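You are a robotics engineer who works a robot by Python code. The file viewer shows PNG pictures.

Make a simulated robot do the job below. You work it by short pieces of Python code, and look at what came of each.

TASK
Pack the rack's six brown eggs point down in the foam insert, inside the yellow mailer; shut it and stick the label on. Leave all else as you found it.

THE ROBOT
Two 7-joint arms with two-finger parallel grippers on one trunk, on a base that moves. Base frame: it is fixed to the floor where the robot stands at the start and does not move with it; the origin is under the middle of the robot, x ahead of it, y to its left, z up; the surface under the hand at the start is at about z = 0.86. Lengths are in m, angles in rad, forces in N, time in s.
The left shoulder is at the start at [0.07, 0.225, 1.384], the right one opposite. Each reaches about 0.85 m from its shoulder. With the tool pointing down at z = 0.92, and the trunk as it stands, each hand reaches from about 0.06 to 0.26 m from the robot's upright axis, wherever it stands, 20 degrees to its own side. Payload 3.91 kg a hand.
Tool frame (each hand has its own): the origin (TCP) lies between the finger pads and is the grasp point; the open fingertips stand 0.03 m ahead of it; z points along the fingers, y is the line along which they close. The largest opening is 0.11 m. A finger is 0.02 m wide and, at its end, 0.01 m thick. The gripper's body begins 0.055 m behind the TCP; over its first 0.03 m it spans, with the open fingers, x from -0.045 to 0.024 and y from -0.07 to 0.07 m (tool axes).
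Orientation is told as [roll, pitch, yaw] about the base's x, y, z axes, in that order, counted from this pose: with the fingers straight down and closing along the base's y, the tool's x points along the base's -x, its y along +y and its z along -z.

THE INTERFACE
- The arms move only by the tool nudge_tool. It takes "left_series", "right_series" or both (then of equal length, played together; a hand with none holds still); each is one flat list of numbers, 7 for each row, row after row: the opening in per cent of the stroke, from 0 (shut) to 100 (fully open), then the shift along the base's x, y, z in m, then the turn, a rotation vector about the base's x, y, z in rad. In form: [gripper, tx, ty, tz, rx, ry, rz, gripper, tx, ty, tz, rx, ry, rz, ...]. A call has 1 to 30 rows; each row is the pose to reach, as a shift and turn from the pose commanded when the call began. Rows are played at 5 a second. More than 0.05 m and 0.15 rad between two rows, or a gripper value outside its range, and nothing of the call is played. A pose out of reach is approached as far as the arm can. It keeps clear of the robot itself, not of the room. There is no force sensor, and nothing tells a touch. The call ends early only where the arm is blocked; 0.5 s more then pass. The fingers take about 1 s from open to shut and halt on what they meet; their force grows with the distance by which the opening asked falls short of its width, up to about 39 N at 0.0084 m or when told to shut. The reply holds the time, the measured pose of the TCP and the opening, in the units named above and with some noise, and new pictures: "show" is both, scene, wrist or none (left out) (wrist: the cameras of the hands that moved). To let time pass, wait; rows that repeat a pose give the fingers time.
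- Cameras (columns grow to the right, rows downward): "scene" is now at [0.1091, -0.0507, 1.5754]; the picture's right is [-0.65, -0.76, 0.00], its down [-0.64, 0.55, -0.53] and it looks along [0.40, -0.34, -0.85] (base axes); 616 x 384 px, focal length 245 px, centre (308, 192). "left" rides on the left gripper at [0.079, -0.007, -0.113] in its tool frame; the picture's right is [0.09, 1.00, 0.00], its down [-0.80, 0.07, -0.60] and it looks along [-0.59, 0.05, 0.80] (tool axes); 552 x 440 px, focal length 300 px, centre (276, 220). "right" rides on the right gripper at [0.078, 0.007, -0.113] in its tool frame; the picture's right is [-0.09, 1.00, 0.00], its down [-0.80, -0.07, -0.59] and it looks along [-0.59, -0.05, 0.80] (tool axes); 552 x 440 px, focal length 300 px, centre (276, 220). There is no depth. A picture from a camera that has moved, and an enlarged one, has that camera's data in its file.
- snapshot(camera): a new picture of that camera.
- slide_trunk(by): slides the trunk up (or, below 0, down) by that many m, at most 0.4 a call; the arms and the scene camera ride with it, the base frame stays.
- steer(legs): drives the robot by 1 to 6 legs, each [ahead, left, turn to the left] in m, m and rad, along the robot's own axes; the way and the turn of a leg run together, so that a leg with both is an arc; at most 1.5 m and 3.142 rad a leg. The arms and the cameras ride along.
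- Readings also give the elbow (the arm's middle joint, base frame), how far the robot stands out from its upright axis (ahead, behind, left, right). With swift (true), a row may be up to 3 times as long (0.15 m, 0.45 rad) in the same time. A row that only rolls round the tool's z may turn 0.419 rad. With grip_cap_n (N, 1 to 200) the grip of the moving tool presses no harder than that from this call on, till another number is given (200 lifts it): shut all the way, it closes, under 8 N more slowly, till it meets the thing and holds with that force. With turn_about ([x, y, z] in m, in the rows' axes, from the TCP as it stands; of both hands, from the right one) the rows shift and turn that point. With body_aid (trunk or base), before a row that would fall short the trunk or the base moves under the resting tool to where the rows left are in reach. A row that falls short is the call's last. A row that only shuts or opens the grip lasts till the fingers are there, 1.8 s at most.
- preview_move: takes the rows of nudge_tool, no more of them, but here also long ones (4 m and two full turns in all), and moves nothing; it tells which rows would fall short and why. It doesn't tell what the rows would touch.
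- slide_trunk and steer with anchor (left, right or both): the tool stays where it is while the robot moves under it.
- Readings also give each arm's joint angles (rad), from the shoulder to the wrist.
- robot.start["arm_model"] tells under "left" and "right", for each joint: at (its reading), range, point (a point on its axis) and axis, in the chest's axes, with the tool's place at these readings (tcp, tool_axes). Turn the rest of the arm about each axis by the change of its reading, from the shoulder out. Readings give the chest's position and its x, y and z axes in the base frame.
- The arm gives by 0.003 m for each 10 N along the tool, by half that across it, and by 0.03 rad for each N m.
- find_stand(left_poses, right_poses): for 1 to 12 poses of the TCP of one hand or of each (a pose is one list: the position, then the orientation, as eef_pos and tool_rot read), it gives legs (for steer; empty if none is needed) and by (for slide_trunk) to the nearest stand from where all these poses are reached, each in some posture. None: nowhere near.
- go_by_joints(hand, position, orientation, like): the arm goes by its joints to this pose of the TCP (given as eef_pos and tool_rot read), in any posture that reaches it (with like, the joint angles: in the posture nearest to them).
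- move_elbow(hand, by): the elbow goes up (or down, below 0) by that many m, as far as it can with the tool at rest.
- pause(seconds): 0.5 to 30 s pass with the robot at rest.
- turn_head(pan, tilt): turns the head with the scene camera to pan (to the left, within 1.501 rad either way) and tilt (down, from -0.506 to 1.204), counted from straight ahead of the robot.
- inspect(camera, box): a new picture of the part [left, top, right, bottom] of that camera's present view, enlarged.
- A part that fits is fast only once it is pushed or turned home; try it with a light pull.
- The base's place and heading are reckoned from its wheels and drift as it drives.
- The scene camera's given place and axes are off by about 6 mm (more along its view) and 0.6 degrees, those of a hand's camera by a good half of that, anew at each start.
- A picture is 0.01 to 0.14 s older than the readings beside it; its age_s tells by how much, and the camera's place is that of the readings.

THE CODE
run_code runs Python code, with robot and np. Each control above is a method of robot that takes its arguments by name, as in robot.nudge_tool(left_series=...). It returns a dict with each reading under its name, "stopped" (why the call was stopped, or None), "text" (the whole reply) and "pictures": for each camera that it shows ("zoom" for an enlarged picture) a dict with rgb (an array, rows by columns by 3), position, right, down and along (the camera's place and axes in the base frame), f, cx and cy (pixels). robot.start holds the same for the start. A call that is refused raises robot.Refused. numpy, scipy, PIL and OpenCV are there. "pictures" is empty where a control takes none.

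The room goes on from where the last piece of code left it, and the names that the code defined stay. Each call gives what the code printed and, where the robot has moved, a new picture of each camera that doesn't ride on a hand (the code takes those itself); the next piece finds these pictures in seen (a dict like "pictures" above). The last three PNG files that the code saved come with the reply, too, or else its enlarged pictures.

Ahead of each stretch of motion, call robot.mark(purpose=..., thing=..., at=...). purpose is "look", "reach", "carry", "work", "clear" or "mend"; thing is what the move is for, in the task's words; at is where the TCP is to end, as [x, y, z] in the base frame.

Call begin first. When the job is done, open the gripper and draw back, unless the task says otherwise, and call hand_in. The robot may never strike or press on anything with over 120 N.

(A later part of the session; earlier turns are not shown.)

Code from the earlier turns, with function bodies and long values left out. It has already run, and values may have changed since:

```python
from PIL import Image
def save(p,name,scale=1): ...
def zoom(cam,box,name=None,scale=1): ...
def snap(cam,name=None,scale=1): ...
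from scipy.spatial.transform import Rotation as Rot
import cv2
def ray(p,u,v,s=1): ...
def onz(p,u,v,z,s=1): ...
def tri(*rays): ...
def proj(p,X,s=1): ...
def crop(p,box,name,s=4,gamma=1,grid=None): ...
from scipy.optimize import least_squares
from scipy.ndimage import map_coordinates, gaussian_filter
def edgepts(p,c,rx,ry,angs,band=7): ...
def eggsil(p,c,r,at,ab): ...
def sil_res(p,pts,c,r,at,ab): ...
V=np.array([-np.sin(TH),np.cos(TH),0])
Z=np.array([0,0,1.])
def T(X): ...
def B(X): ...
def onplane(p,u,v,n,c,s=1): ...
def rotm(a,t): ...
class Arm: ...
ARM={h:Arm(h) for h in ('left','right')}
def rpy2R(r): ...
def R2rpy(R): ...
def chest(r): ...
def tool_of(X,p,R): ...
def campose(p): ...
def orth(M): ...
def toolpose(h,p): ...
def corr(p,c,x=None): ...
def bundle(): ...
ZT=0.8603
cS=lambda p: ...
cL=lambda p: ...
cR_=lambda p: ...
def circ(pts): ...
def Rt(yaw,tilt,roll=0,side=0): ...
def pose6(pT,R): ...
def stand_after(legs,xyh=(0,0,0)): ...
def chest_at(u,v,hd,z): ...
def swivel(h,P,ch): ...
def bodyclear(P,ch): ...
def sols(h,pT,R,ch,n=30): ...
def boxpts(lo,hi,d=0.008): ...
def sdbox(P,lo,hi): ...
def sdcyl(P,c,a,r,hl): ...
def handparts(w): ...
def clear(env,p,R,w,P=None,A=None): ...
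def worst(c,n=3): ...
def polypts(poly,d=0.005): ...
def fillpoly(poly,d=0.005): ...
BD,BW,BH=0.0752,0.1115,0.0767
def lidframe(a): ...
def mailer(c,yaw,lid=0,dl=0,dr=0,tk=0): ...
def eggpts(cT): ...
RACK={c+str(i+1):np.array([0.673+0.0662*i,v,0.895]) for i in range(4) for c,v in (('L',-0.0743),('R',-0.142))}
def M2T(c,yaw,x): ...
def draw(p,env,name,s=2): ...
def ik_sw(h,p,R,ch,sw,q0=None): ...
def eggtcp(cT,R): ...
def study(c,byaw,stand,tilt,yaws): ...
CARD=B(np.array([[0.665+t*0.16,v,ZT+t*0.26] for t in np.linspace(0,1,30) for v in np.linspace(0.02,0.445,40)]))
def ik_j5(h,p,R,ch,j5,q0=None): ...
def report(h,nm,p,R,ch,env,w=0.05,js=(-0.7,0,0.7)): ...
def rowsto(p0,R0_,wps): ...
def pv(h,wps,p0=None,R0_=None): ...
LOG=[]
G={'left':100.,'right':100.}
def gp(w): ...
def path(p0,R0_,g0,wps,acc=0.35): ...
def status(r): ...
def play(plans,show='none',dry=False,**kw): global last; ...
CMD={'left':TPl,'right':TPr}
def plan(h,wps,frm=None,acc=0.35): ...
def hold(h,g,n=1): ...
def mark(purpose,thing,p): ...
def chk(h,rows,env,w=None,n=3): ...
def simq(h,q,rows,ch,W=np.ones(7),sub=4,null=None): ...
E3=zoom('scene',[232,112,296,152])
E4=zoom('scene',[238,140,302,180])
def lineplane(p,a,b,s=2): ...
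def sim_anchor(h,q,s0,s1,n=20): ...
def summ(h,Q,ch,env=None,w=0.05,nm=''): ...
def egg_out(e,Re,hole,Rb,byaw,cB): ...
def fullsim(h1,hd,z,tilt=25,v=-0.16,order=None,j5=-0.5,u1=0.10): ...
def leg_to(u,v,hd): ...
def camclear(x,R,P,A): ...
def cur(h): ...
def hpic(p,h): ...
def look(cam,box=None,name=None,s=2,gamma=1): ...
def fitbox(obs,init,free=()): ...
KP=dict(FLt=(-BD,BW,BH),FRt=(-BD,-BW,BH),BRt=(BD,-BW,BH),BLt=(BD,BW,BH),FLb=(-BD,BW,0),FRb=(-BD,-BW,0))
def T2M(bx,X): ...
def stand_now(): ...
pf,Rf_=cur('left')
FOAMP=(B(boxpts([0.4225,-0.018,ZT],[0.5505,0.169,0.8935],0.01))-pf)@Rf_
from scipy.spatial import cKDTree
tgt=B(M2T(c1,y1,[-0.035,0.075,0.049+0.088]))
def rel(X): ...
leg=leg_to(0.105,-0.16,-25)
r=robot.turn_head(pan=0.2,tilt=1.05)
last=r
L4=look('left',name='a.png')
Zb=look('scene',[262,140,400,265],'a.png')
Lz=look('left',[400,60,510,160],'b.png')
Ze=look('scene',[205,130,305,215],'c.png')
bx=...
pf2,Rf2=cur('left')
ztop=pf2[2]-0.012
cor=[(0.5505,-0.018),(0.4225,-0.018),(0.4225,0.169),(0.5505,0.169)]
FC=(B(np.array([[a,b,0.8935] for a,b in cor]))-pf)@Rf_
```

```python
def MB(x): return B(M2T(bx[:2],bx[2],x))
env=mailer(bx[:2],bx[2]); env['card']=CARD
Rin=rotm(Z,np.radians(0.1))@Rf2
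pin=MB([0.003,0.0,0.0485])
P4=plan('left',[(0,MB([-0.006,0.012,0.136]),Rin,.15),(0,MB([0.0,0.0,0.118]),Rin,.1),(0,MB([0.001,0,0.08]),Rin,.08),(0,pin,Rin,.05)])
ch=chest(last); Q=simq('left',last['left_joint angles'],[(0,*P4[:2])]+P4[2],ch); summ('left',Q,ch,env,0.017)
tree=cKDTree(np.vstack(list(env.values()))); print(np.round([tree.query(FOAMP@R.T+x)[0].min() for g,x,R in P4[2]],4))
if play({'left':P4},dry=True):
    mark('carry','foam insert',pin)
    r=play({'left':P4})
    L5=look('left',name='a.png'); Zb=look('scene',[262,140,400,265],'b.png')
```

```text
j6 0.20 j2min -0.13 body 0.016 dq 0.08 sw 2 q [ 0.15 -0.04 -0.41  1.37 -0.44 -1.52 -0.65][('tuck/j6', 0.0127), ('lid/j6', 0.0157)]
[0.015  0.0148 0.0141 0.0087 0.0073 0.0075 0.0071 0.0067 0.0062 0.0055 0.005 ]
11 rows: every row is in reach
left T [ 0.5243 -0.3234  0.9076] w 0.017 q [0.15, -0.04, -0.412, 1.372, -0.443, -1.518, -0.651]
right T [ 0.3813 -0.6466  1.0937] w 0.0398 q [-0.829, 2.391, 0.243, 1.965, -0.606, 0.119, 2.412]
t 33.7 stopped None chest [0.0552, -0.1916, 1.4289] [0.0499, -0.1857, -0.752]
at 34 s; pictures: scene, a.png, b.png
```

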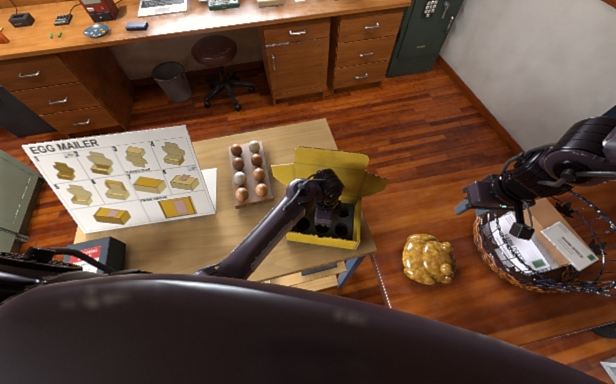

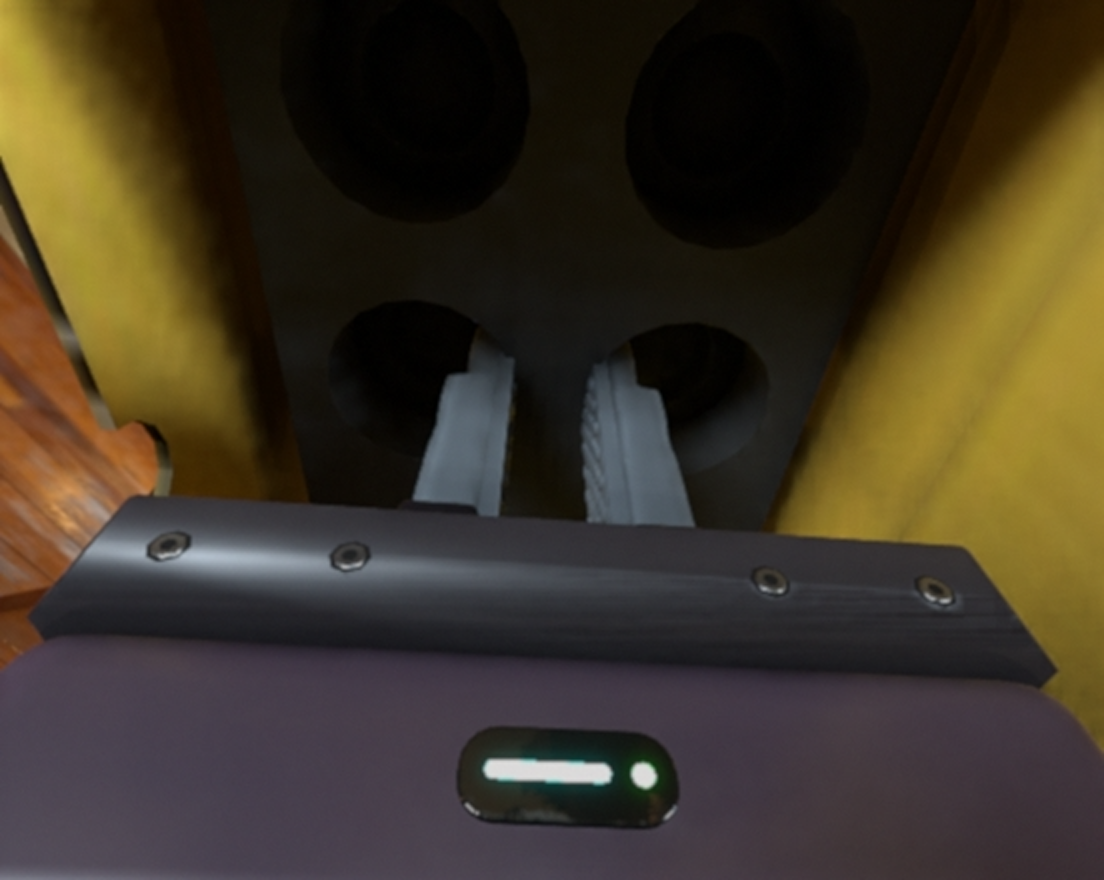

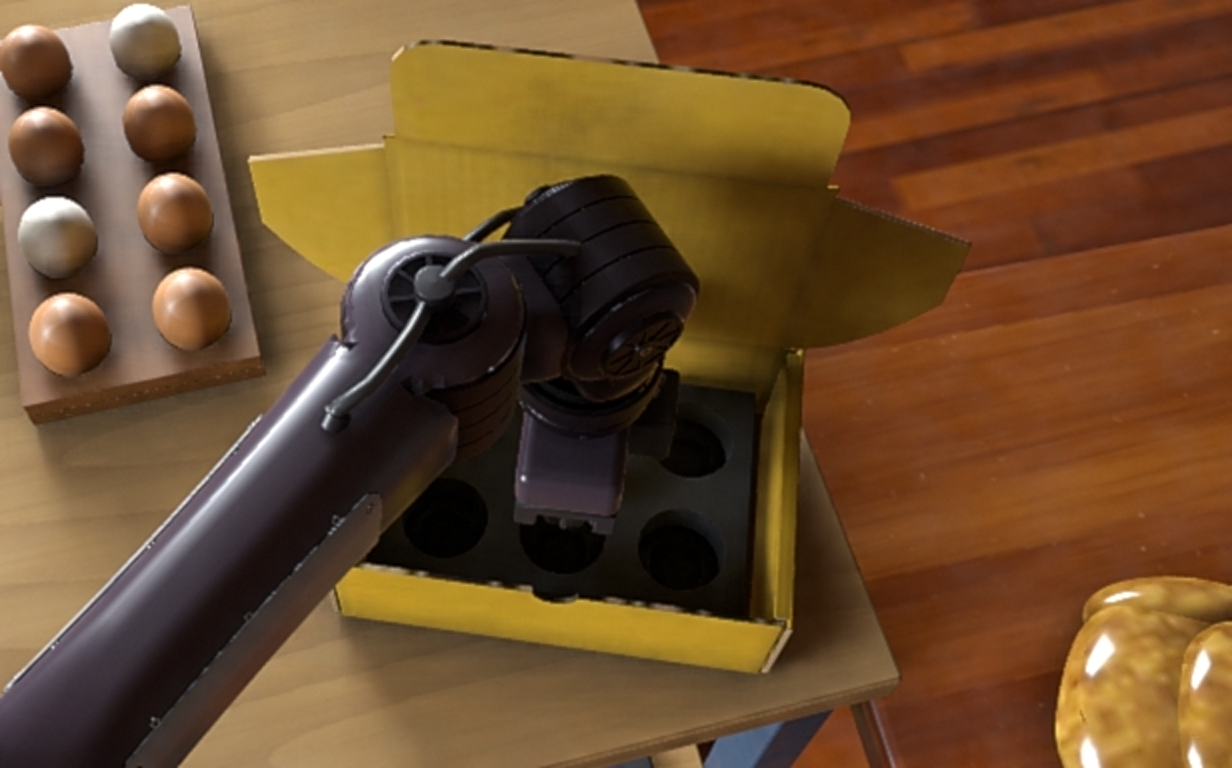

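```python
from scipy.spatial import ConvexHull
_th=np.linspace(0,2*np.pi,72,endpoint=False)[:,None]; _ph=np.linspace(-np.pi/2,np.pi/2,73)[None]
def eggX(c,r,at,ab,Re=np.eye(3)):
    z=np.where(_ph>0,at,ab)*np.sin(_ph)+0*_th
    L=np.stack([r*np.cos(_ph)*np.cos(_th),r*np.cos(_ph)*np.sin(_th),z],-1).reshape(-1,3); return L@Re.T+c,L[:,2]
def outline_pts(p,c,r,at,ab,zmin,band_m=0.003,Re=np.eye(3),zmax=1,minG=1.2):
    X,zl=eggX(c,r,at,ab,Re); uv=proj(p,X); h=ConvexHull(uv); idx=h.vertices; P=uv[idx]; zz=zl[idx]
    Pn=np.roll(P,-1,0); L=np.linalg.norm(Pn-P,axis=1); s=np.r_[0,np.cumsum(L)]; ss=np.linspace(0,s[-1],90,endpoint=False)
    Pc=np.vstack([P,P[:1]]); Q=np.stack([np.interp(ss,s,Pc[:,k]) for k in range(2)],1); zq=np.interp(ss,s,np.r_[zz,zz[0]])
    t=np.roll(Q,-1,0)-np.roll(Q,1,0); n=np.stack([t[:,1],-t[:,0]],1); n/=np.linalg.norm(n,axis=1)[:,None]
    if '_img' not in p: p['_img']=np.stack([gaussian_filter(p['rgb'][...,k].astype(float),0.8) for k in range(3)],-1)
    band=band_m*p['f']/np.linalg.norm(c-p['position']); rs=np.linspace(-band,band,81); out=[]
    H,W=p['rgb'].shape[:2]
    for q,nn,z in zip(Q,n,zq):
        if z<zmin or z>zmax: continue
        S=q+rs[:,None]*nn-0.5
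        if S.min()<1 or S[:,0].max()>W-2 or S[:,1].max()>H-2: continue
        Vv=np.stack([map_coordinates(p['_img'][...,k],[S[:,1],S[:,0]],order=3,prefilter=False) for k in range(3)],-1)
        g=np.linalg.norm(np.gradient(Vv,rs,axis=0),axis=1); i=g.argmax()
        if 2<i<78 and g[i]>minG: out.append(S[i]+0.5)
    return np.array(out)
def hullres(p,pts,c,r,at,ab,Re=np.eye(3)):
    h=ConvexHull(proj(p,eggX(c,r,at,ab,Re)[0])); return (pts@h.equations[:,:2].T+h.equations[:,2]).max(1)*np.linalg.norm(c-p['position'])/p['f']*1000
def fitegg(pics,cT,r=0.0212,at=0.0255,ab=0.030,zmin=-0.002,zsd=0.005,bands=(0.004,0.002,0.001),rsd=0.001,asd=0.002):
    x=np.r_[cT,r,at]; x0=x.copy()
    for band in bands:
        PT=[outline_pts(p,B(x[:3]),x[3],x[4],ab,zmin,band) for p in pics]
        def f(y): return np.concatenate([hullres(p,pts,B(y[:3]),y[3],y[4],ab)/0.3/np.sqrt(len(pts)/10) for p,pts in zip(pics,PT) if len(pts)]+[[(y[2]-x0[2])/zsd,(y[3]-x0[3])/rsd,(y[4]-x0[4])/asd]])
        s=least_squares(lambda d:f(x+d*0.001-0.1),np.full(5,100.),loss='cauchy',f_scale=0.5,diff_step=5e-4,max_nfev=15); x=x+s.x*0.001-0.1
    return x,PT,np.median(abs(s.fun))
def showpts(p,PTs,name,s=2):
    a=cv2.resize(p['rgb'],None,fx=s,fy=s,interpolation=cv2.INTER_CUBIC)
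    for pts in PTs:
        for q in pts: cv2.circle(a,(int(q[0]*s),int(q[1]*s)),1,(0,80,255),-1)
    Image.fromarray(a).save(name)
EA=look('scene',[218,135,290,180]); EB=look('scene',[218,168,290,213])
E3c,E4c=cS(E3),cS(E4); EGG={}; shown=[]
for k,c in RACK.items():
    far=int(k[1])>2
    x,PT,m=fitegg([EA if far else EB],c+[0,-0.001,0],zsd=0.0001); x2,_,m2=fitegg([E3c if far else E4c],c,zsd=0.0001)
    EGG[k]=x; print(k,x,round(m,2),'| first stand',x2,round(m2,2))
    if not far: shown.append(PT[0])
showpts(EB,shown,'a.png')
```

```text
L1 [ 0.6738 -0.0771  0.895   0.0214  0.0255] 0.07 | first stand [ 0.6731 -0.0748  0.895   0.0212  0.0255] 0.11
R1 [ 0.674  -0.1451  0.895   0.0213  0.0255] 0.09 | first stand [ 0.6737 -0.1427  0.895   0.0211  0.0255] 0.11
L2 [ 0.74   -0.0769  0.895   0.0214  0.0255] 0.12 | first stand [ 0.7393 -0.0745  0.895   0.0213  0.0257] 0.11
R2 [ 0.7402 -0.1449  0.895   0.0213  0.0252] 0.11 | first stand [ 0.7398 -0.1424  0.895   0.0211  0.0257] 0.11
L3 [ 0.8063 -0.0769  0.895   0.0212  0.0254] 0.07 | first stand [ 0.8056 -0.0742  0.895   0.0212  0.0256] 0.08
R3 [ 0.8064 -0.1448  0.895   0.0213  0.0252] 0.08 | first stand [ 0.8059 -0.1421  0.895   0.0212  0.0258] 0.12
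L4 [ 0.8723 -0.0766  0.895   0.0212  0.0254] 0.11 | first stand [ 0.8719 -0.0738  0.895   0.0212  0.0253] 0.12
R4 [ 0.8724 -0.1447  0.895   0.0213  0.0257] 0.1 | first stand [ 0.8721 -0.1418  0.895   0.0213  0.0257] 0.09
at 34 s; pictures: a.png
```

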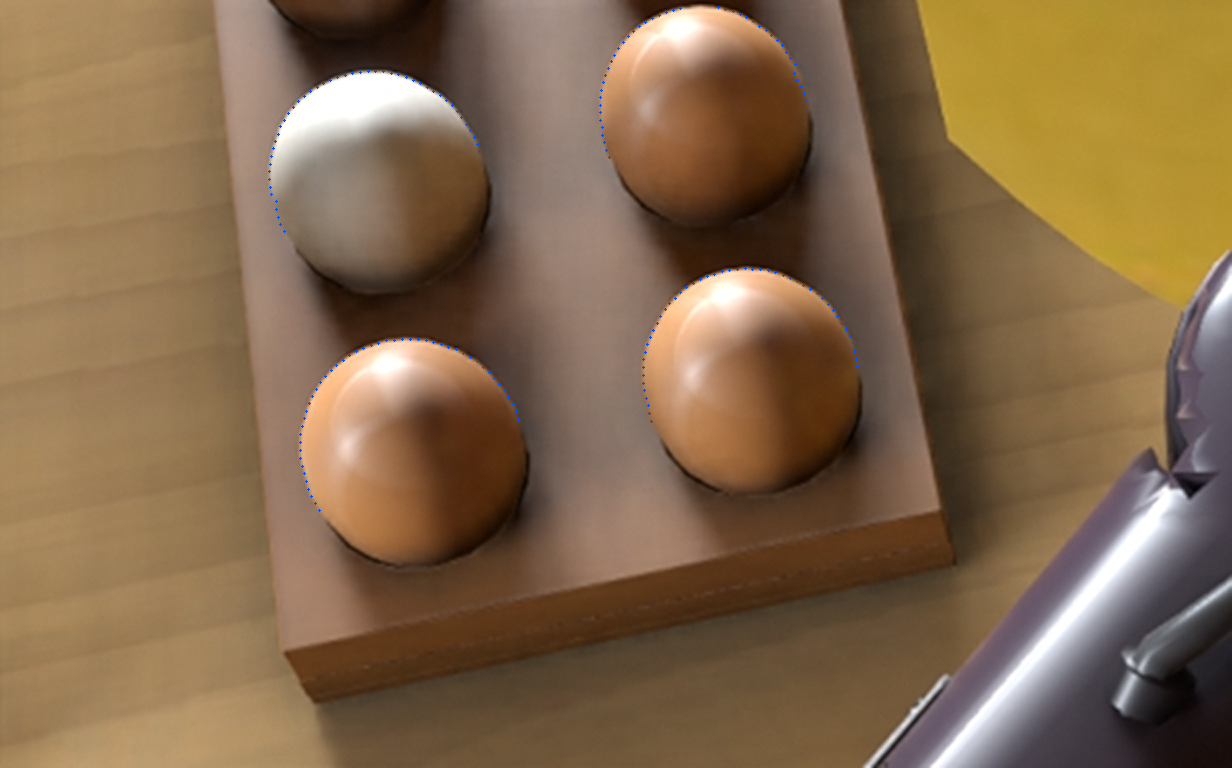

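```python
TILT=25
envE=dict(env); 
def rackenv(skip=()): return {'eggs':np.vstack([eggpts(EGG[k][:3]) for k in EGG if k not in skip and k not in GONE]),'rack':B(boxpts([0.642,-0.176,ZT],[0.905,-0.045,0.883],0.006))}
GONE=[]
def simcheck(h,P,env,w=0.05,q0=None,nm=''):
    ch=chest(last); Q=simq(h,last[h+'_joint angles'] if q0 is None else q0,[(0,*P[:2])]+list(P[2]),ch); summ(h,Q,ch,env,w,nm)
    print('   cam self',round(min(camclear(*ARM[h].fk(q,ch)) for q in Q),3),'rows',len(P[2])); return Q
pa,Ra=cur('left')
e=EGG['L1'][:3]; Re=Rt(-12,TILT); pe=eggtcp(e,Re); hov=pe+[0,0,0.045]
G['left']=38
wps=[(38,pa+[0,0,0.03],Ra,.1),(45,MB([-0.012,0.03,0.125]),rotm(V,-np.radians(8))@Rt(-100,0),.2),(52,B([0.575,-0.16,0.995]),rotm(V,-np.radians(20))@Rt(-45,0),.2),(54,hov,Re,.2)]
P5=plan('left',wps); P5=(pa,Ra,[(38,pa,Ra)]+P5[2]); G['left']=0
Q=simcheck('left',P5,{**env,**rackenv()}); chk('left',P5[2],env)
play({'left':P5},dry=True)
```

```text
j6 0.33 j2min -0.07 body 0.035 dq 0.13 sw 2 q [-0.18 -0.02  0.23  1.83 -0.07 -1.21  0.08][('tuck/j6', 0.0114), ('lid/j6', 0.014)]
   cam self -0.009 rows 19
[('lid/rail', 0.0127, 1), ('tuck/j6', 0.0147, 0), ('lid/j6', 0.0173, 0)]
19 rows: every row is in reach
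at 34 s; pictures: scene
```

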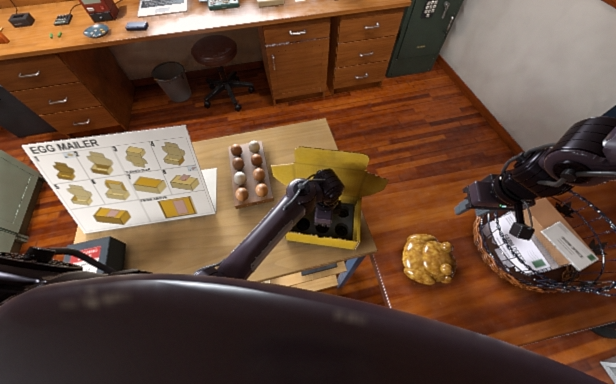

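```python
mark('clear','foam insert',pa)
r=play({'left':(pa,Ra,[(38,pa,Ra)])})
mark('reach','brown egg',pe)
P5=plan('left',wps)
r=play({'left':P5})
L6=look('left',name='a.png'); Zb=look('scene',[262,140,400,265],'b.png',gamma=0.6)
```

```text
left T [ 0.5242 -0.3235  0.9079] w 0.0418 q [0.15, -0.042, -0.412, 1.37, -0.443, -1.52, -0.651]
right T [ 0.3813 -0.6466  1.0938] w 0.0398 q [-0.829, 2.391, 0.243, 1.965, -0.606, 0.119, 2.412]
t 34.4 stopped None chest [0.0551, -0.1915, 1.4289] [0.0499, -0.1857, -0.752]
left T [ 0.6669 -0.075   0.966 ] w 0.0617 q [-0.185, -0.012, 0.227, 1.833, -0.066, -1.211, 0.086]
right T [ 0.3814 -0.6461  1.094 ] w 0.0398 q [-0.831, 2.391, 0.243, 1.962, -0.606, 0.12, 2.41]
t 38.7 stopped None chest [0.0546, -0.1903, 1.4293] [0.0499, -0.1857, -0.752]
at 39 s; pictures: scene, a.png, b.png
```

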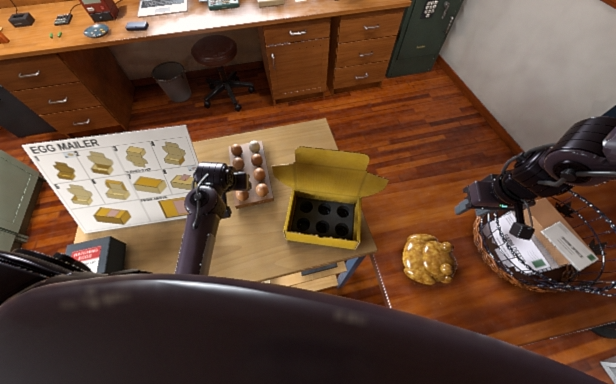

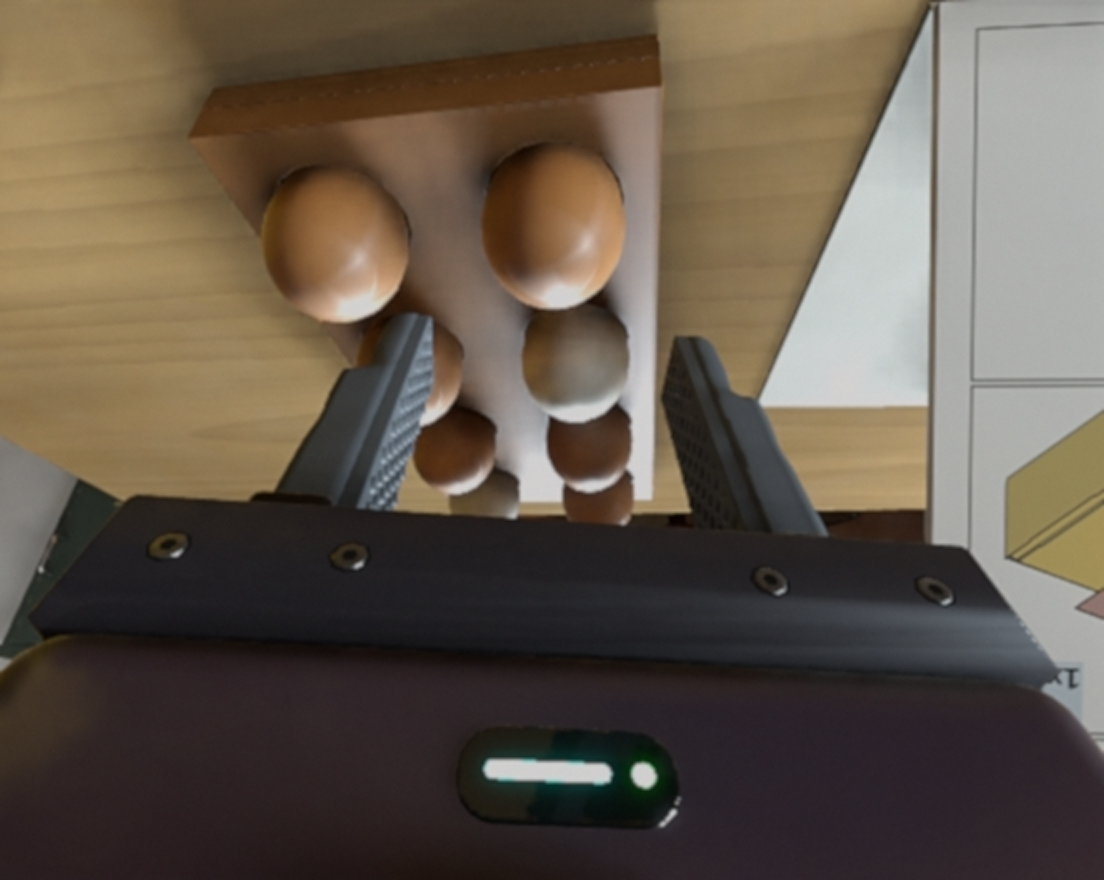

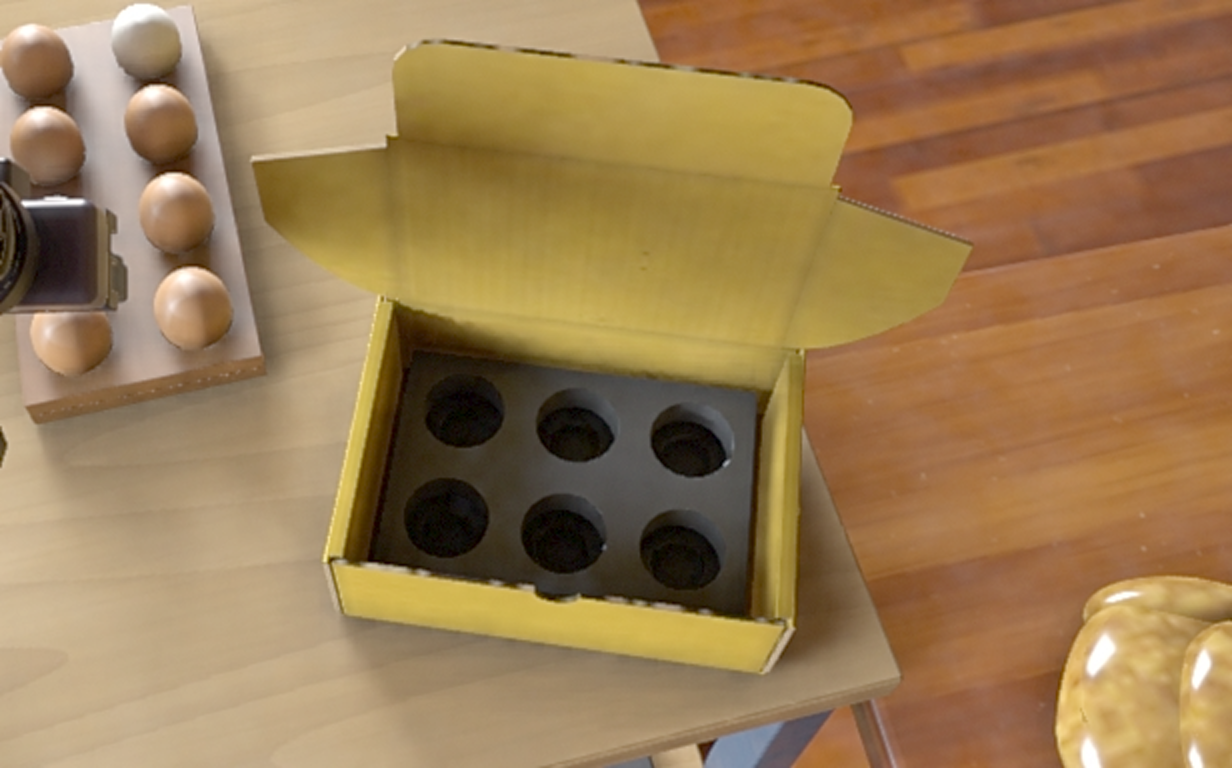

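```python
Lz=look('left',[110,40,340,220]); EB2=look('scene',[218,168,290,213])
sh=[]
for k in ('L1','R1'):
    x,PT,m=fitegg([Lz],EGG[k][:3],zmin=-0.006,zsd=0.01); print(k,'hand only',x,m)
    x,PT,m=fitegg([Lz,EB],EGG[k][:3],zmin=-0.006,zsd=0.01); print(k,'both',x,m); sh.append(PT[0])
showpts(Lz,sh,'a.png')
Zq=look('scene',[280,185,365,255],'b.png',gamma=0.5)
def fitcircle(p,c,r,band=0.003,mask=None,gam=0.5):
    if '_g' not in p: p['_g']=gaussian_filter(((p['rgb'].astype(float)/255)**gam).mean(2)*255,1.0)
    c=np.array(c,float)
    for b in (band,band/2):
        pts=[]
        for a in np.linspace(0,2*np.pi,60,endpoint=False):
            d=np.array([np.cos(a),np.sin(a),0]); rs=np.linspace(r-b,r+b,61); S=proj(p,c+rs[:,None]*d)-0.5
            if S.min()<1 or S[:,0].max()>p['rgb'].shape[1]-2 or S[:,1].max()>p['rgb'].shape[0]-2: continue
            g=abs(np.gradient(map_coordinates(p['_g'],[S[:,1],S[:,0]],order=3,prefilter=False))); i=g.argmax()
            if 1<i<59: pts.append((*(c+rs[i]*d)[:2],g[i]))
        pts=np.array(pts); w=np.minimum(1,pts[:,2]/np.percentile(pts[:,2],70))
        s=least_squares(lambda x:w*(np.linalg.norm(pts[:,:2]-x[:2],axis=1)-x[2])/0.0003,[*c[:2],r],loss='cauchy',x_scale=0.001); c[:2]=s.x[:2]; rr=s.x[2]
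    return c,rr,np.median(abs(s.fun))
ZF=0.8962; HOLE={}
for nm,x,y in [('BL',.034,.0607),('BM',.034,0),('BR',.034,-.0607),('FL',-.028,.0607),('FM',-.028,0),('FR',-.028,-.0607)]:
    c,rr,m=fitcircle(Zq,MB([x,y,ZF-ZT]),0.022); HOLE[nm]=c; print(nm,T2M(bx,c),round(rr,4),round(m,2))
```

```text
L1 hand only [ 0.6742 -0.0779  0.8945  0.0211  0.0255] 0.10288184187575736
L1 both [ 0.6734 -0.0773  0.8958  0.0213  0.0248] 0.25977463356978553
R1 hand only [ 0.6739 -0.145   0.8949  0.0211  0.0253] 0.18377231657539414
R1 both [ 0.6742 -0.1451  0.8949  0.0212  0.0251] 0.1454110366633448
BL [0.0338 0.0611 0.0359] 0.0221 0.2
BM [0.0339 0.0002 0.0359] 0.022 0.15
BR [ 0.0338 -0.061   0.0359] 0.022 0.22
FL [-0.0283  0.0611  0.0359] 0.0221 0.2
FM [-0.0284  0.0002  0.0359] 0.022 0.22
FR [-0.0285 -0.0608  0.0359] 0.022 0.31
at 39 s; pictures: a.png, b.png
```

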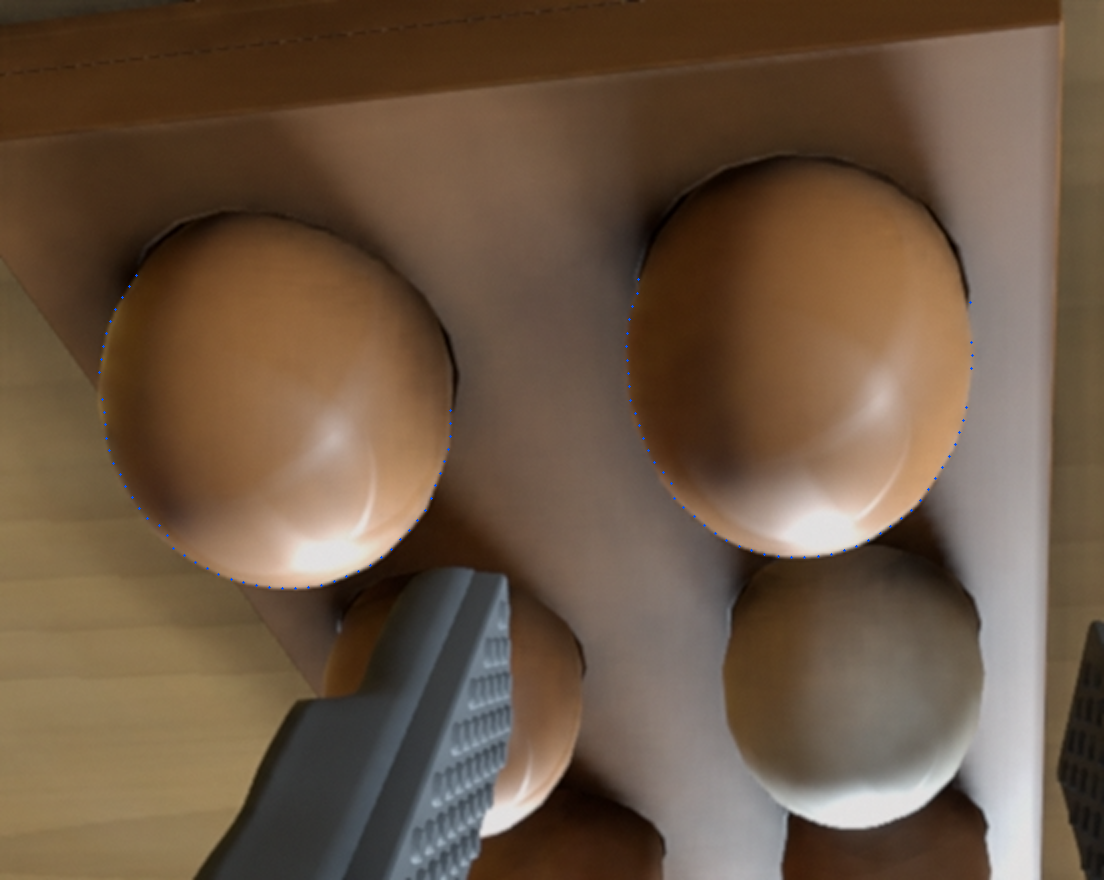

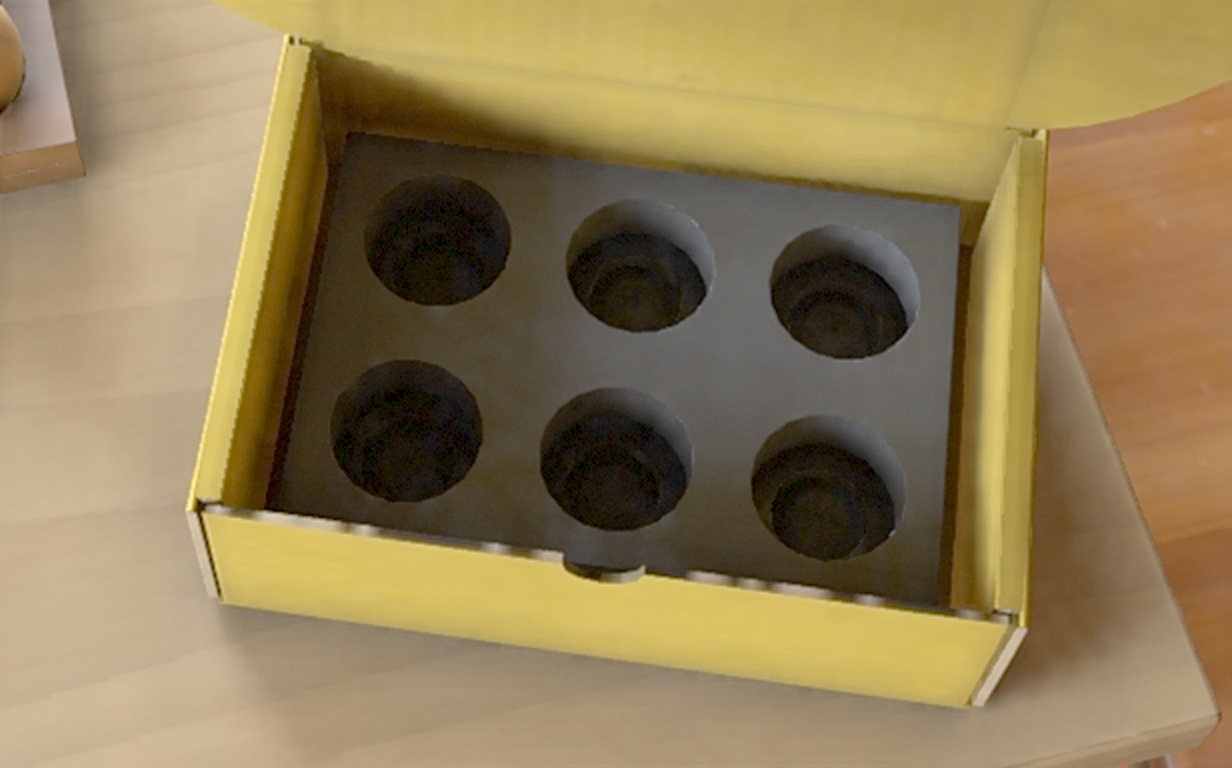

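```python
EGG['L1'][:3]=[0.674,-0.0775,0.8948]
e=EGG['L1'][:3]; pe=eggtcp(e,Re)
P6=plan('left',[(54,pe,Re,.08)])
r=play({'left':(P6[0],P6[1],P6[2]+[(0,pe,Re)])},grip_cap_n=5)
print(T(cur('left')[0]-pe),np.degrees(Rot.from_matrix(cur('left')[1]@Re.T).as_rotvec()))
L7=look('left',[170,90,390,265],name='a.png')
```

```text
left T [ 0.6653 -0.0764  0.9193] w 0.0422 q [-0.187, -0.002, 0.213, 1.7, -0.059, -1.073, 0.086]
right T [ 0.3815 -0.6461  1.0939] w 0.0398 q [-0.831, 2.391, 0.243, 1.962, -0.606, 0.12, 2.41]
t 42.6 stopped None chest [0.0547, -0.1903, 1.4292] [0.0499, -0.1857, -0.752]
[-0.0019 -0.0003  0.0002] [-0.1948 -0.1303 -0.3289]
at 43 s; pictures: scene, a.png
```

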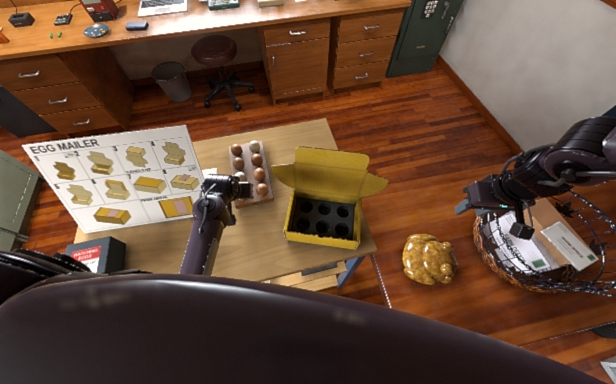

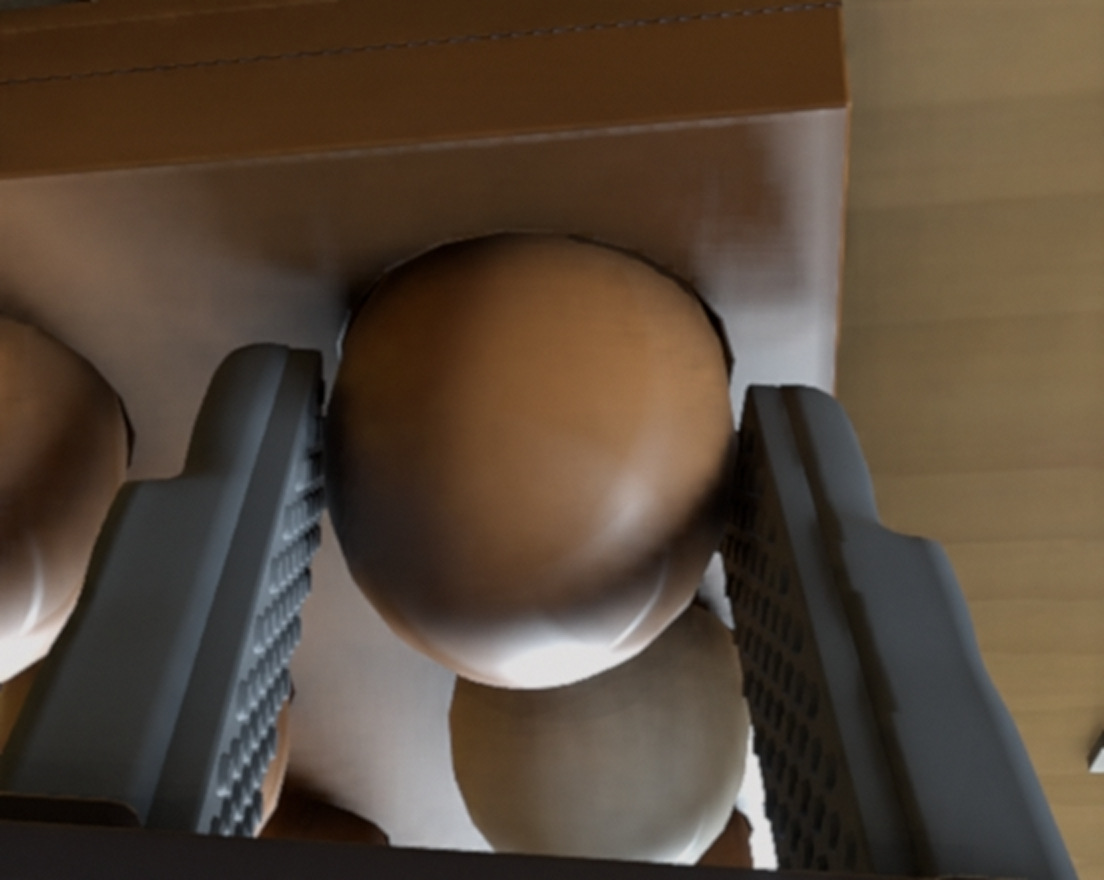

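```python
def carry_wps(e,Re_,gc,hole,Rb,hz=0.05,inward=0.0):
    tcp=lambda c,R: c-R@gc
    mix=lambda s: Rot.from_rotvec(s*Rot.from_matrix(Rb@Re_.T).as_rotvec()).as_matrix()@Re_
    hm=T2M(bx,hole)
    wp=[(0,tcp(B(e+[0,0,0.03]),Re_),Re_,0.1)]
    if e[0]>0.70:
        wp.append((0,tcp(B([e[0]-0.02,e[1]+(0.008 if e[1]<-0.1 else 0),0.967]),Re_),Re_,0.2))
        wp.append((0,tcp(B([0.655,max(e[1],-0.125)-0.005,0.982]),mix(.3)),mix(.3),0.2))
    else:
        wp.append((0,tcp(B([e[0]-0.025,e[1]+(0.003 if e[1]<-0.1 else -0.015),0.968]),mix(.1)),mix(.1),0.2))
    wp.append((0,tcp(MB([min(hm[0],0.015),0.135,0.125]),mix(.8)),mix(.8),0.2))
    wp.append((0,tcp(MB([min(hm[0],0.03),hm[1]+(0.02 if hm[1]<0.03 else 0.008),0.112]),Rb),Rb,0.2))
    wp.append((0,tcp(hole+[0,0,hz]+MB([0,-np.sign(round(hm[1],2))*inward,0])-MB([0,0,0]),Rb),Rb,0.1))
    return wp
EGGP=eggX(np.zeros(3),0.0212,0.0255,0.031)[0][::23]
def eggclear(rows,gc,R0_,envs):
    t=cKDTree(np.vstack(list(envs.values()))); return np.round([t.query(EGGP@(R@R0_.T).T+p+R@gc)[0].min() for g,p,R in rows],3)
x,R=cur('left'); gc=R.T@(B(e)-x); print(gc); Rheld=R
Rb=rotm(Z,np.radians(bx[2]+12+0.33))@R
P7=plan('left',carry_wps(e,R,gc,HOLE['BM'],Rb,hz=0.048))
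Q=simcheck('left',P7,{**env,**rackenv(['L1'])},0.0422); print(eggclear(P7[2],gc,R,{**env,'e':rackenv(['L1'])['eggs']}))
if play({'left':P7},dry=True):
    mark('carry','brown egg',HOLE['BM']+[0,0,0.009]-Rb@gc)
    r=play({'left':P7}); GONE.append('L1')
    L8=look('left',[150,40,410,265],name='a.png',gamma=0.7); L8f=look('left',name='b.png',gamma=0.7)
```

```text
[0.0025 0.0008 0.0259]
         j2 0.39 j2min -0.01 body 0.062 dq 0.17 sw 21 q [ 0.15  0.23 -0.85  1.69  0.39 -1.32  0.55][('rack/tip+', 0.0164), ('rack/tip-', 0.0166)]
   cam self 0.009 rows 13
[0.025 0.028 0.036 0.044 0.049 0.038 0.028 0.016 0.03  0.025 0.022 0.02  0.018]
13 rows: every row is in reach
left T [ 0.5419 -0.3313  0.9676] w 0.0427 q [0.154, 0.236, -0.869, 1.689, 0.401, -1.328, 0.564]
right T [ 0.3813 -0.6466  1.0938] w 0.0398 q [-0.829, 2.391, 0.243, 1.963, -0.606, 0.12, 2.412]
t 45.6 stopped None chest [0.0537, -0.1908, 1.4297] [0.0499, -0.1857, -0.752]
at 46 s; pictures: scene, a.png, b.png
```

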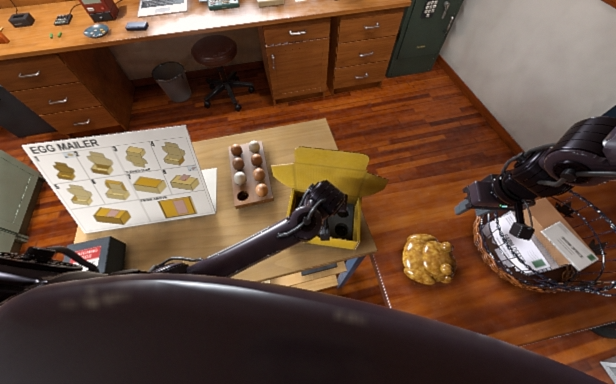

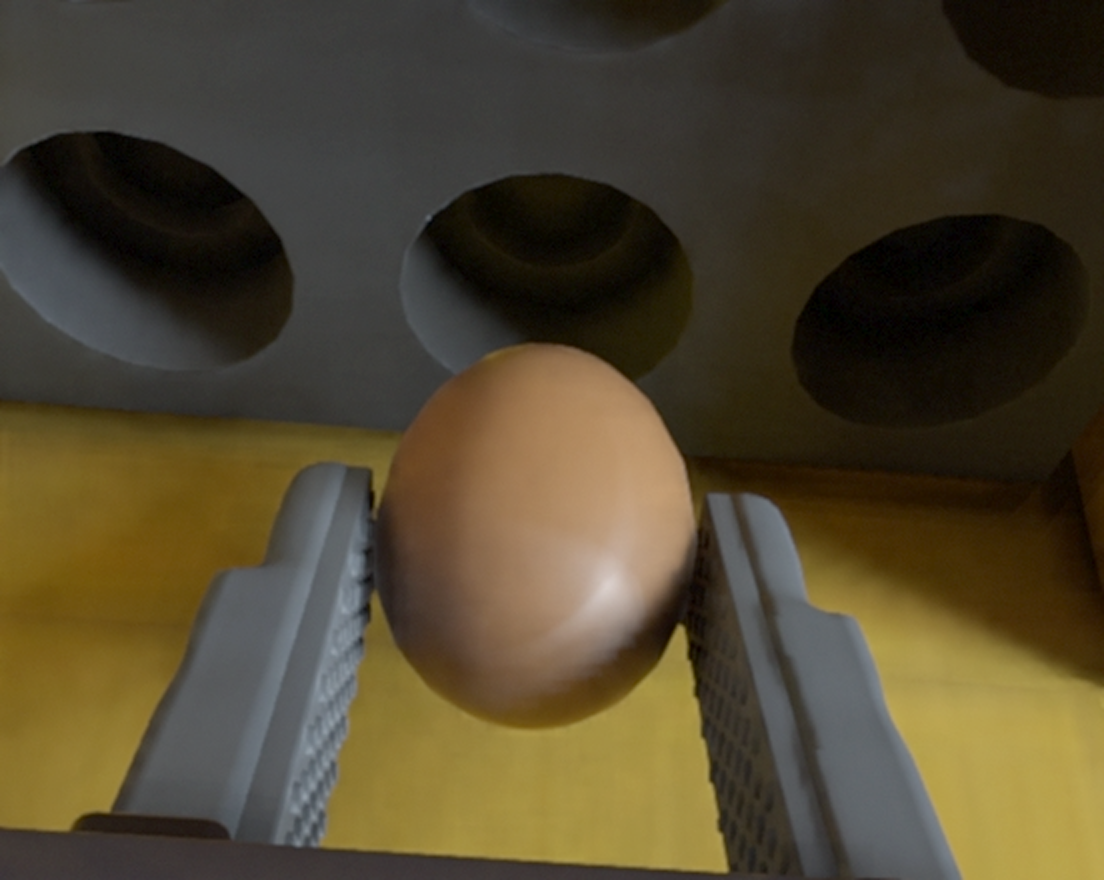

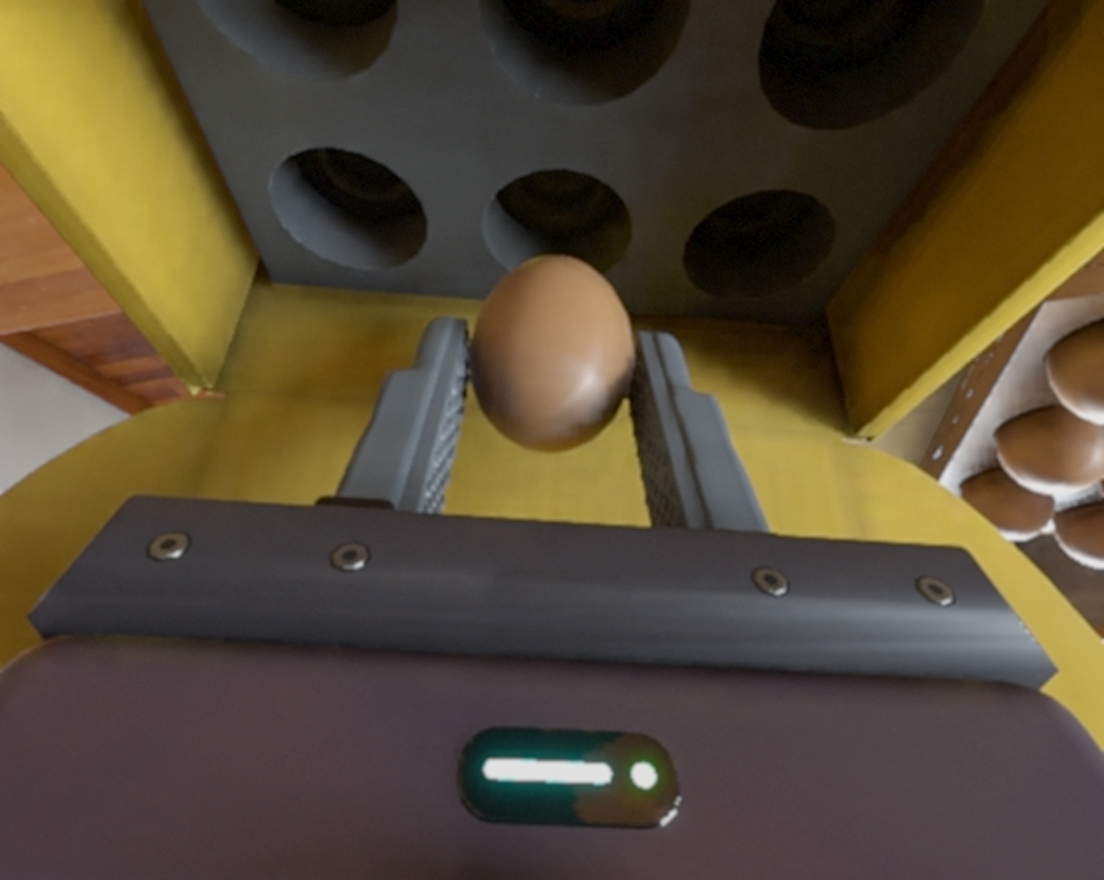

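```python
x,R=cur('left'); c=x+R@gc
pts=outline_pts(L8,c,0.0212,0.0255,0.030,-1,0.003,minG=0.8)
def f(y): return np.r_[hullres(L8,pts,c+y[:3]*.001-.1,y[3]*.001,y[4]*.001,y[5]*.001)/0.2,(y[3]-21.25)/0.1]
s=least_squares(f,[100,100,100,21.2,27.5,27.5],loss='cauchy',diff_step=1e-3); print('shift mm (mailer)',rotm(Z,-np.radians(bx[2]))@T(s.x[:3]-100),'r, upper, lower',s.x[3:],np.median(abs(s.fun)))
def f2(y): return np.r_[hullres(L8,pts,c+y[:3]*.001-.1,y[3]*.001,0.030,0.0255)/0.2,(y[3]-21.25)/0.1]
s2=least_squares(f2,[100,100,96,21.2],loss='cauchy',diff_step=1e-3); print('cost point-down',s.cost,'point-up',s2.cost)
showpts(L8,[pts],'a.png')
for k in ('BM','BL','BR'):
    cc,rr,m=fitcircle(L8,HOLE[k],0.022); print(k,T2M(bx,cc),rr,m)
print('egg',T2M(bx,c),'cmd err',T(x-CMD['left'][0]))
print('walls',[T2M(bx,onz(L8f,*uv,ZT+BH,2)) for uv in [(0,118),(207,385),(1100,212),(860,428)]])
```

```text
shift mm (mailer) [ 0.6426 -0.8182  0.3889] r, upper, lower [21.2327 24.7575 30.1723] 0.3603372387842554
cost point-down 29.387760864680708 point-up 69.24382590387403
BM [ 0.0337 -0.0011  0.0359] 0.022136444938031317 0.17110029093903248
BL [0.0333 0.0596 0.0359] 0.021954802005682585 0.14868948497876597
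BR [ 0.0337 -0.062   0.0359] 0.022144451500597555 0.12835745394192993
egg [ 0.0318 -0.0006  0.0828] cmd err [-0.0022 -0.0001 -0.0011]
walls [array([-0.0193, -0.1055,  0.0767]), array([ 0.0682, -0.1054,  0.0767]), array([-0.0216,  0.1018,  0.0767]), array([0.0653, 0.101 , 0.0767])]
at 46 s; pictures: a.png
```

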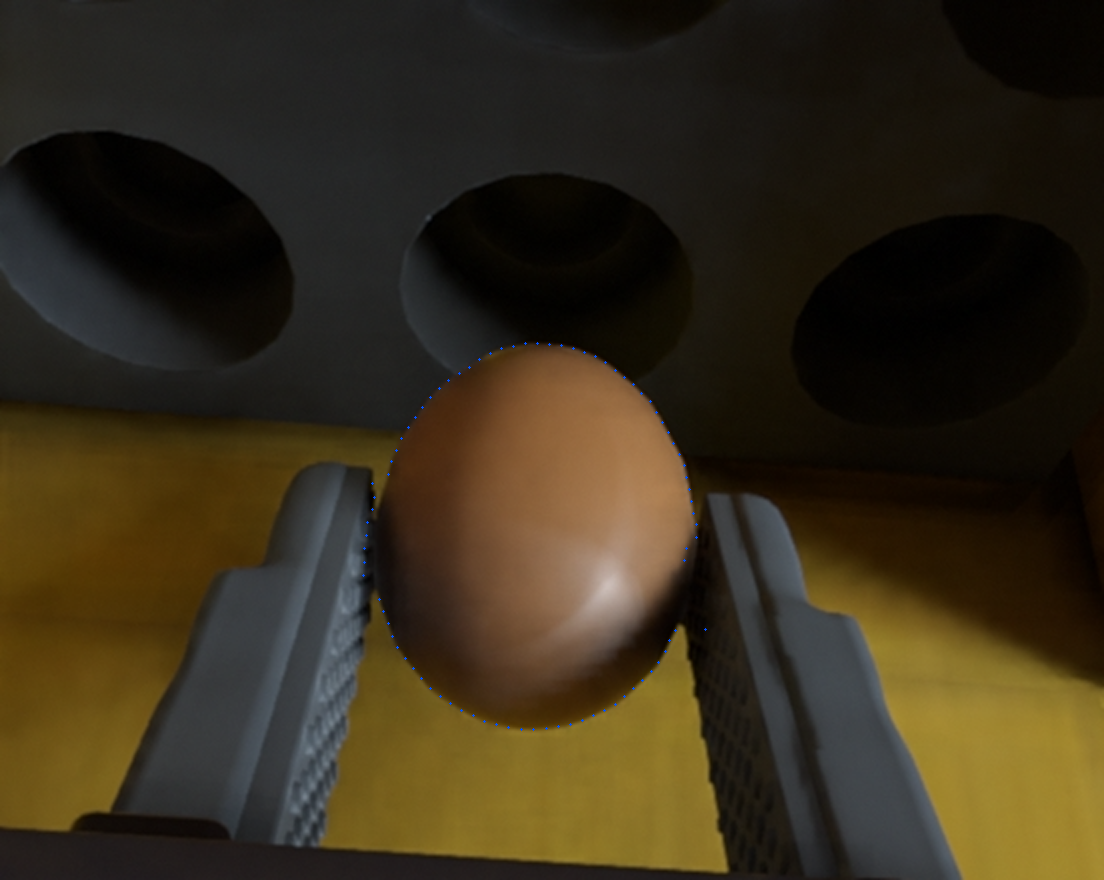

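```python
acc=np.zeros(3)
for prev,pl_,r in LOG:
    if 'left' not in pl_: continue
    (p0,R0_),rows=pl_['left']; d=np.array(r['left_eef_pos'])-prev['left_eef_pos']-(rows[-1][1]-p0); acc=acc+d
    dR=Rot.from_matrix(rpy2R(r['left_tool_rot'])@rpy2R(prev['left_tool_rot']).T@(rows[-1][2]@R0_.T).T).as_rotvec()
    print(np.round(T(rows[-1][1]-p0),3),'err change mm',np.round(T(d)*1000,1),'acc',np.round(T(acc)*1000,1),np.round(np.degrees(T(dR)),2),'chest',np.round(T(np.array(r['chest position'])-prev['chest position'])*1000,1))
```

```text
[ 0.113  0.037 -0.11 ] err change mm [-0.5  0.7 -0.1] acc [-0.5  0.7 -0.1] [-0.2   0.18  0.24] chest [ 0.9 -0.6  0.7]
[-0.046  0.003  0.047] err change mm [-0.8  0.8 -0.3] acc [-1.2  1.5 -0.4] [0.09 0.09 0.11] chest [-0.3 -0.2  0. ]
[ 0.006 -0.085 -0.089] err change mm [ 0.4 -1.  -1.2] acc [-0.8  0.5 -1.6] [-0.   0.  -0.1] chest [ 1.2  0.1 -0.7]
[0. 0. 0.] err change mm [-0.1 -0.1  0.3] acc [-0.9  0.4 -1.3] [0. 0. 0.] chest [-0.1  0.1  0. ]
[0.143 0.248 0.056] err change mm [-0.2  0.6  1.7] acc [-1.1  1.   0.4] [0.03 0.13 0.24] chest [-0.8  1.   0.4]
[ 0.    -0.001 -0.047] err change mm [-1.9 -0.3  0.2] acc [-3.   0.6  0.6] [-0.15 -0.18 -0.33] chest [ 0.1  0.  -0.1]
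[-0.121 -0.255  0.049] err change mm [-2.2 -0.1 -1.1] acc [-5.2  0.6 -0.5] [ 0.17 -0.13  0.35] chest [-0.8 -0.8  0.5]
at 46 s; pictures: none, as the robot has not moved
```

```python
dM=lambda v: B(rotm(Z,np.radians(bx[2]))@np.array(v,float))
for k in HOLE: HOLE[k]=HOLE[k]+dM([0,-0.0012,0])
gc=gc+R.T@dM([0.0006,-0.0008,0.0004]); print(gc)
pd=HOLE['BM']+[0,0,0.009]-R@gc
P8=plan('left',[(0,pd+[0,0,0.02],R,.08),(0,pd,R,.05)])
r=play({'left':P8})
x,R=cur('left'); print('egg',T2M(bx,x+R@gc),'target',T2M(bx,HOLE['BM']))
L9=look('left',[150,40,410,265],name='a.png',gamma=0.7)
```

```text
[0.0018 0.     0.0258]
left T [ 0.5454 -0.3329  0.9295] w 0.0427 q [0.129, 0.195, -0.843, 1.569, 0.374, -1.215, 0.567]
right T [ 0.3813 -0.6466  1.0938] w 0.0398 q [-0.829, 2.391, 0.243, 1.963, -0.606, 0.12, 2.412]
t 46.8 stopped None chest [0.0537, -0.1907, 1.4297] [0.0499, -0.1857, -0.752]
egg [ 0.0363 -0.0016  0.0451] target [ 0.0339 -0.001   0.0359]
at 47 s; pictures: scene, a.png
```

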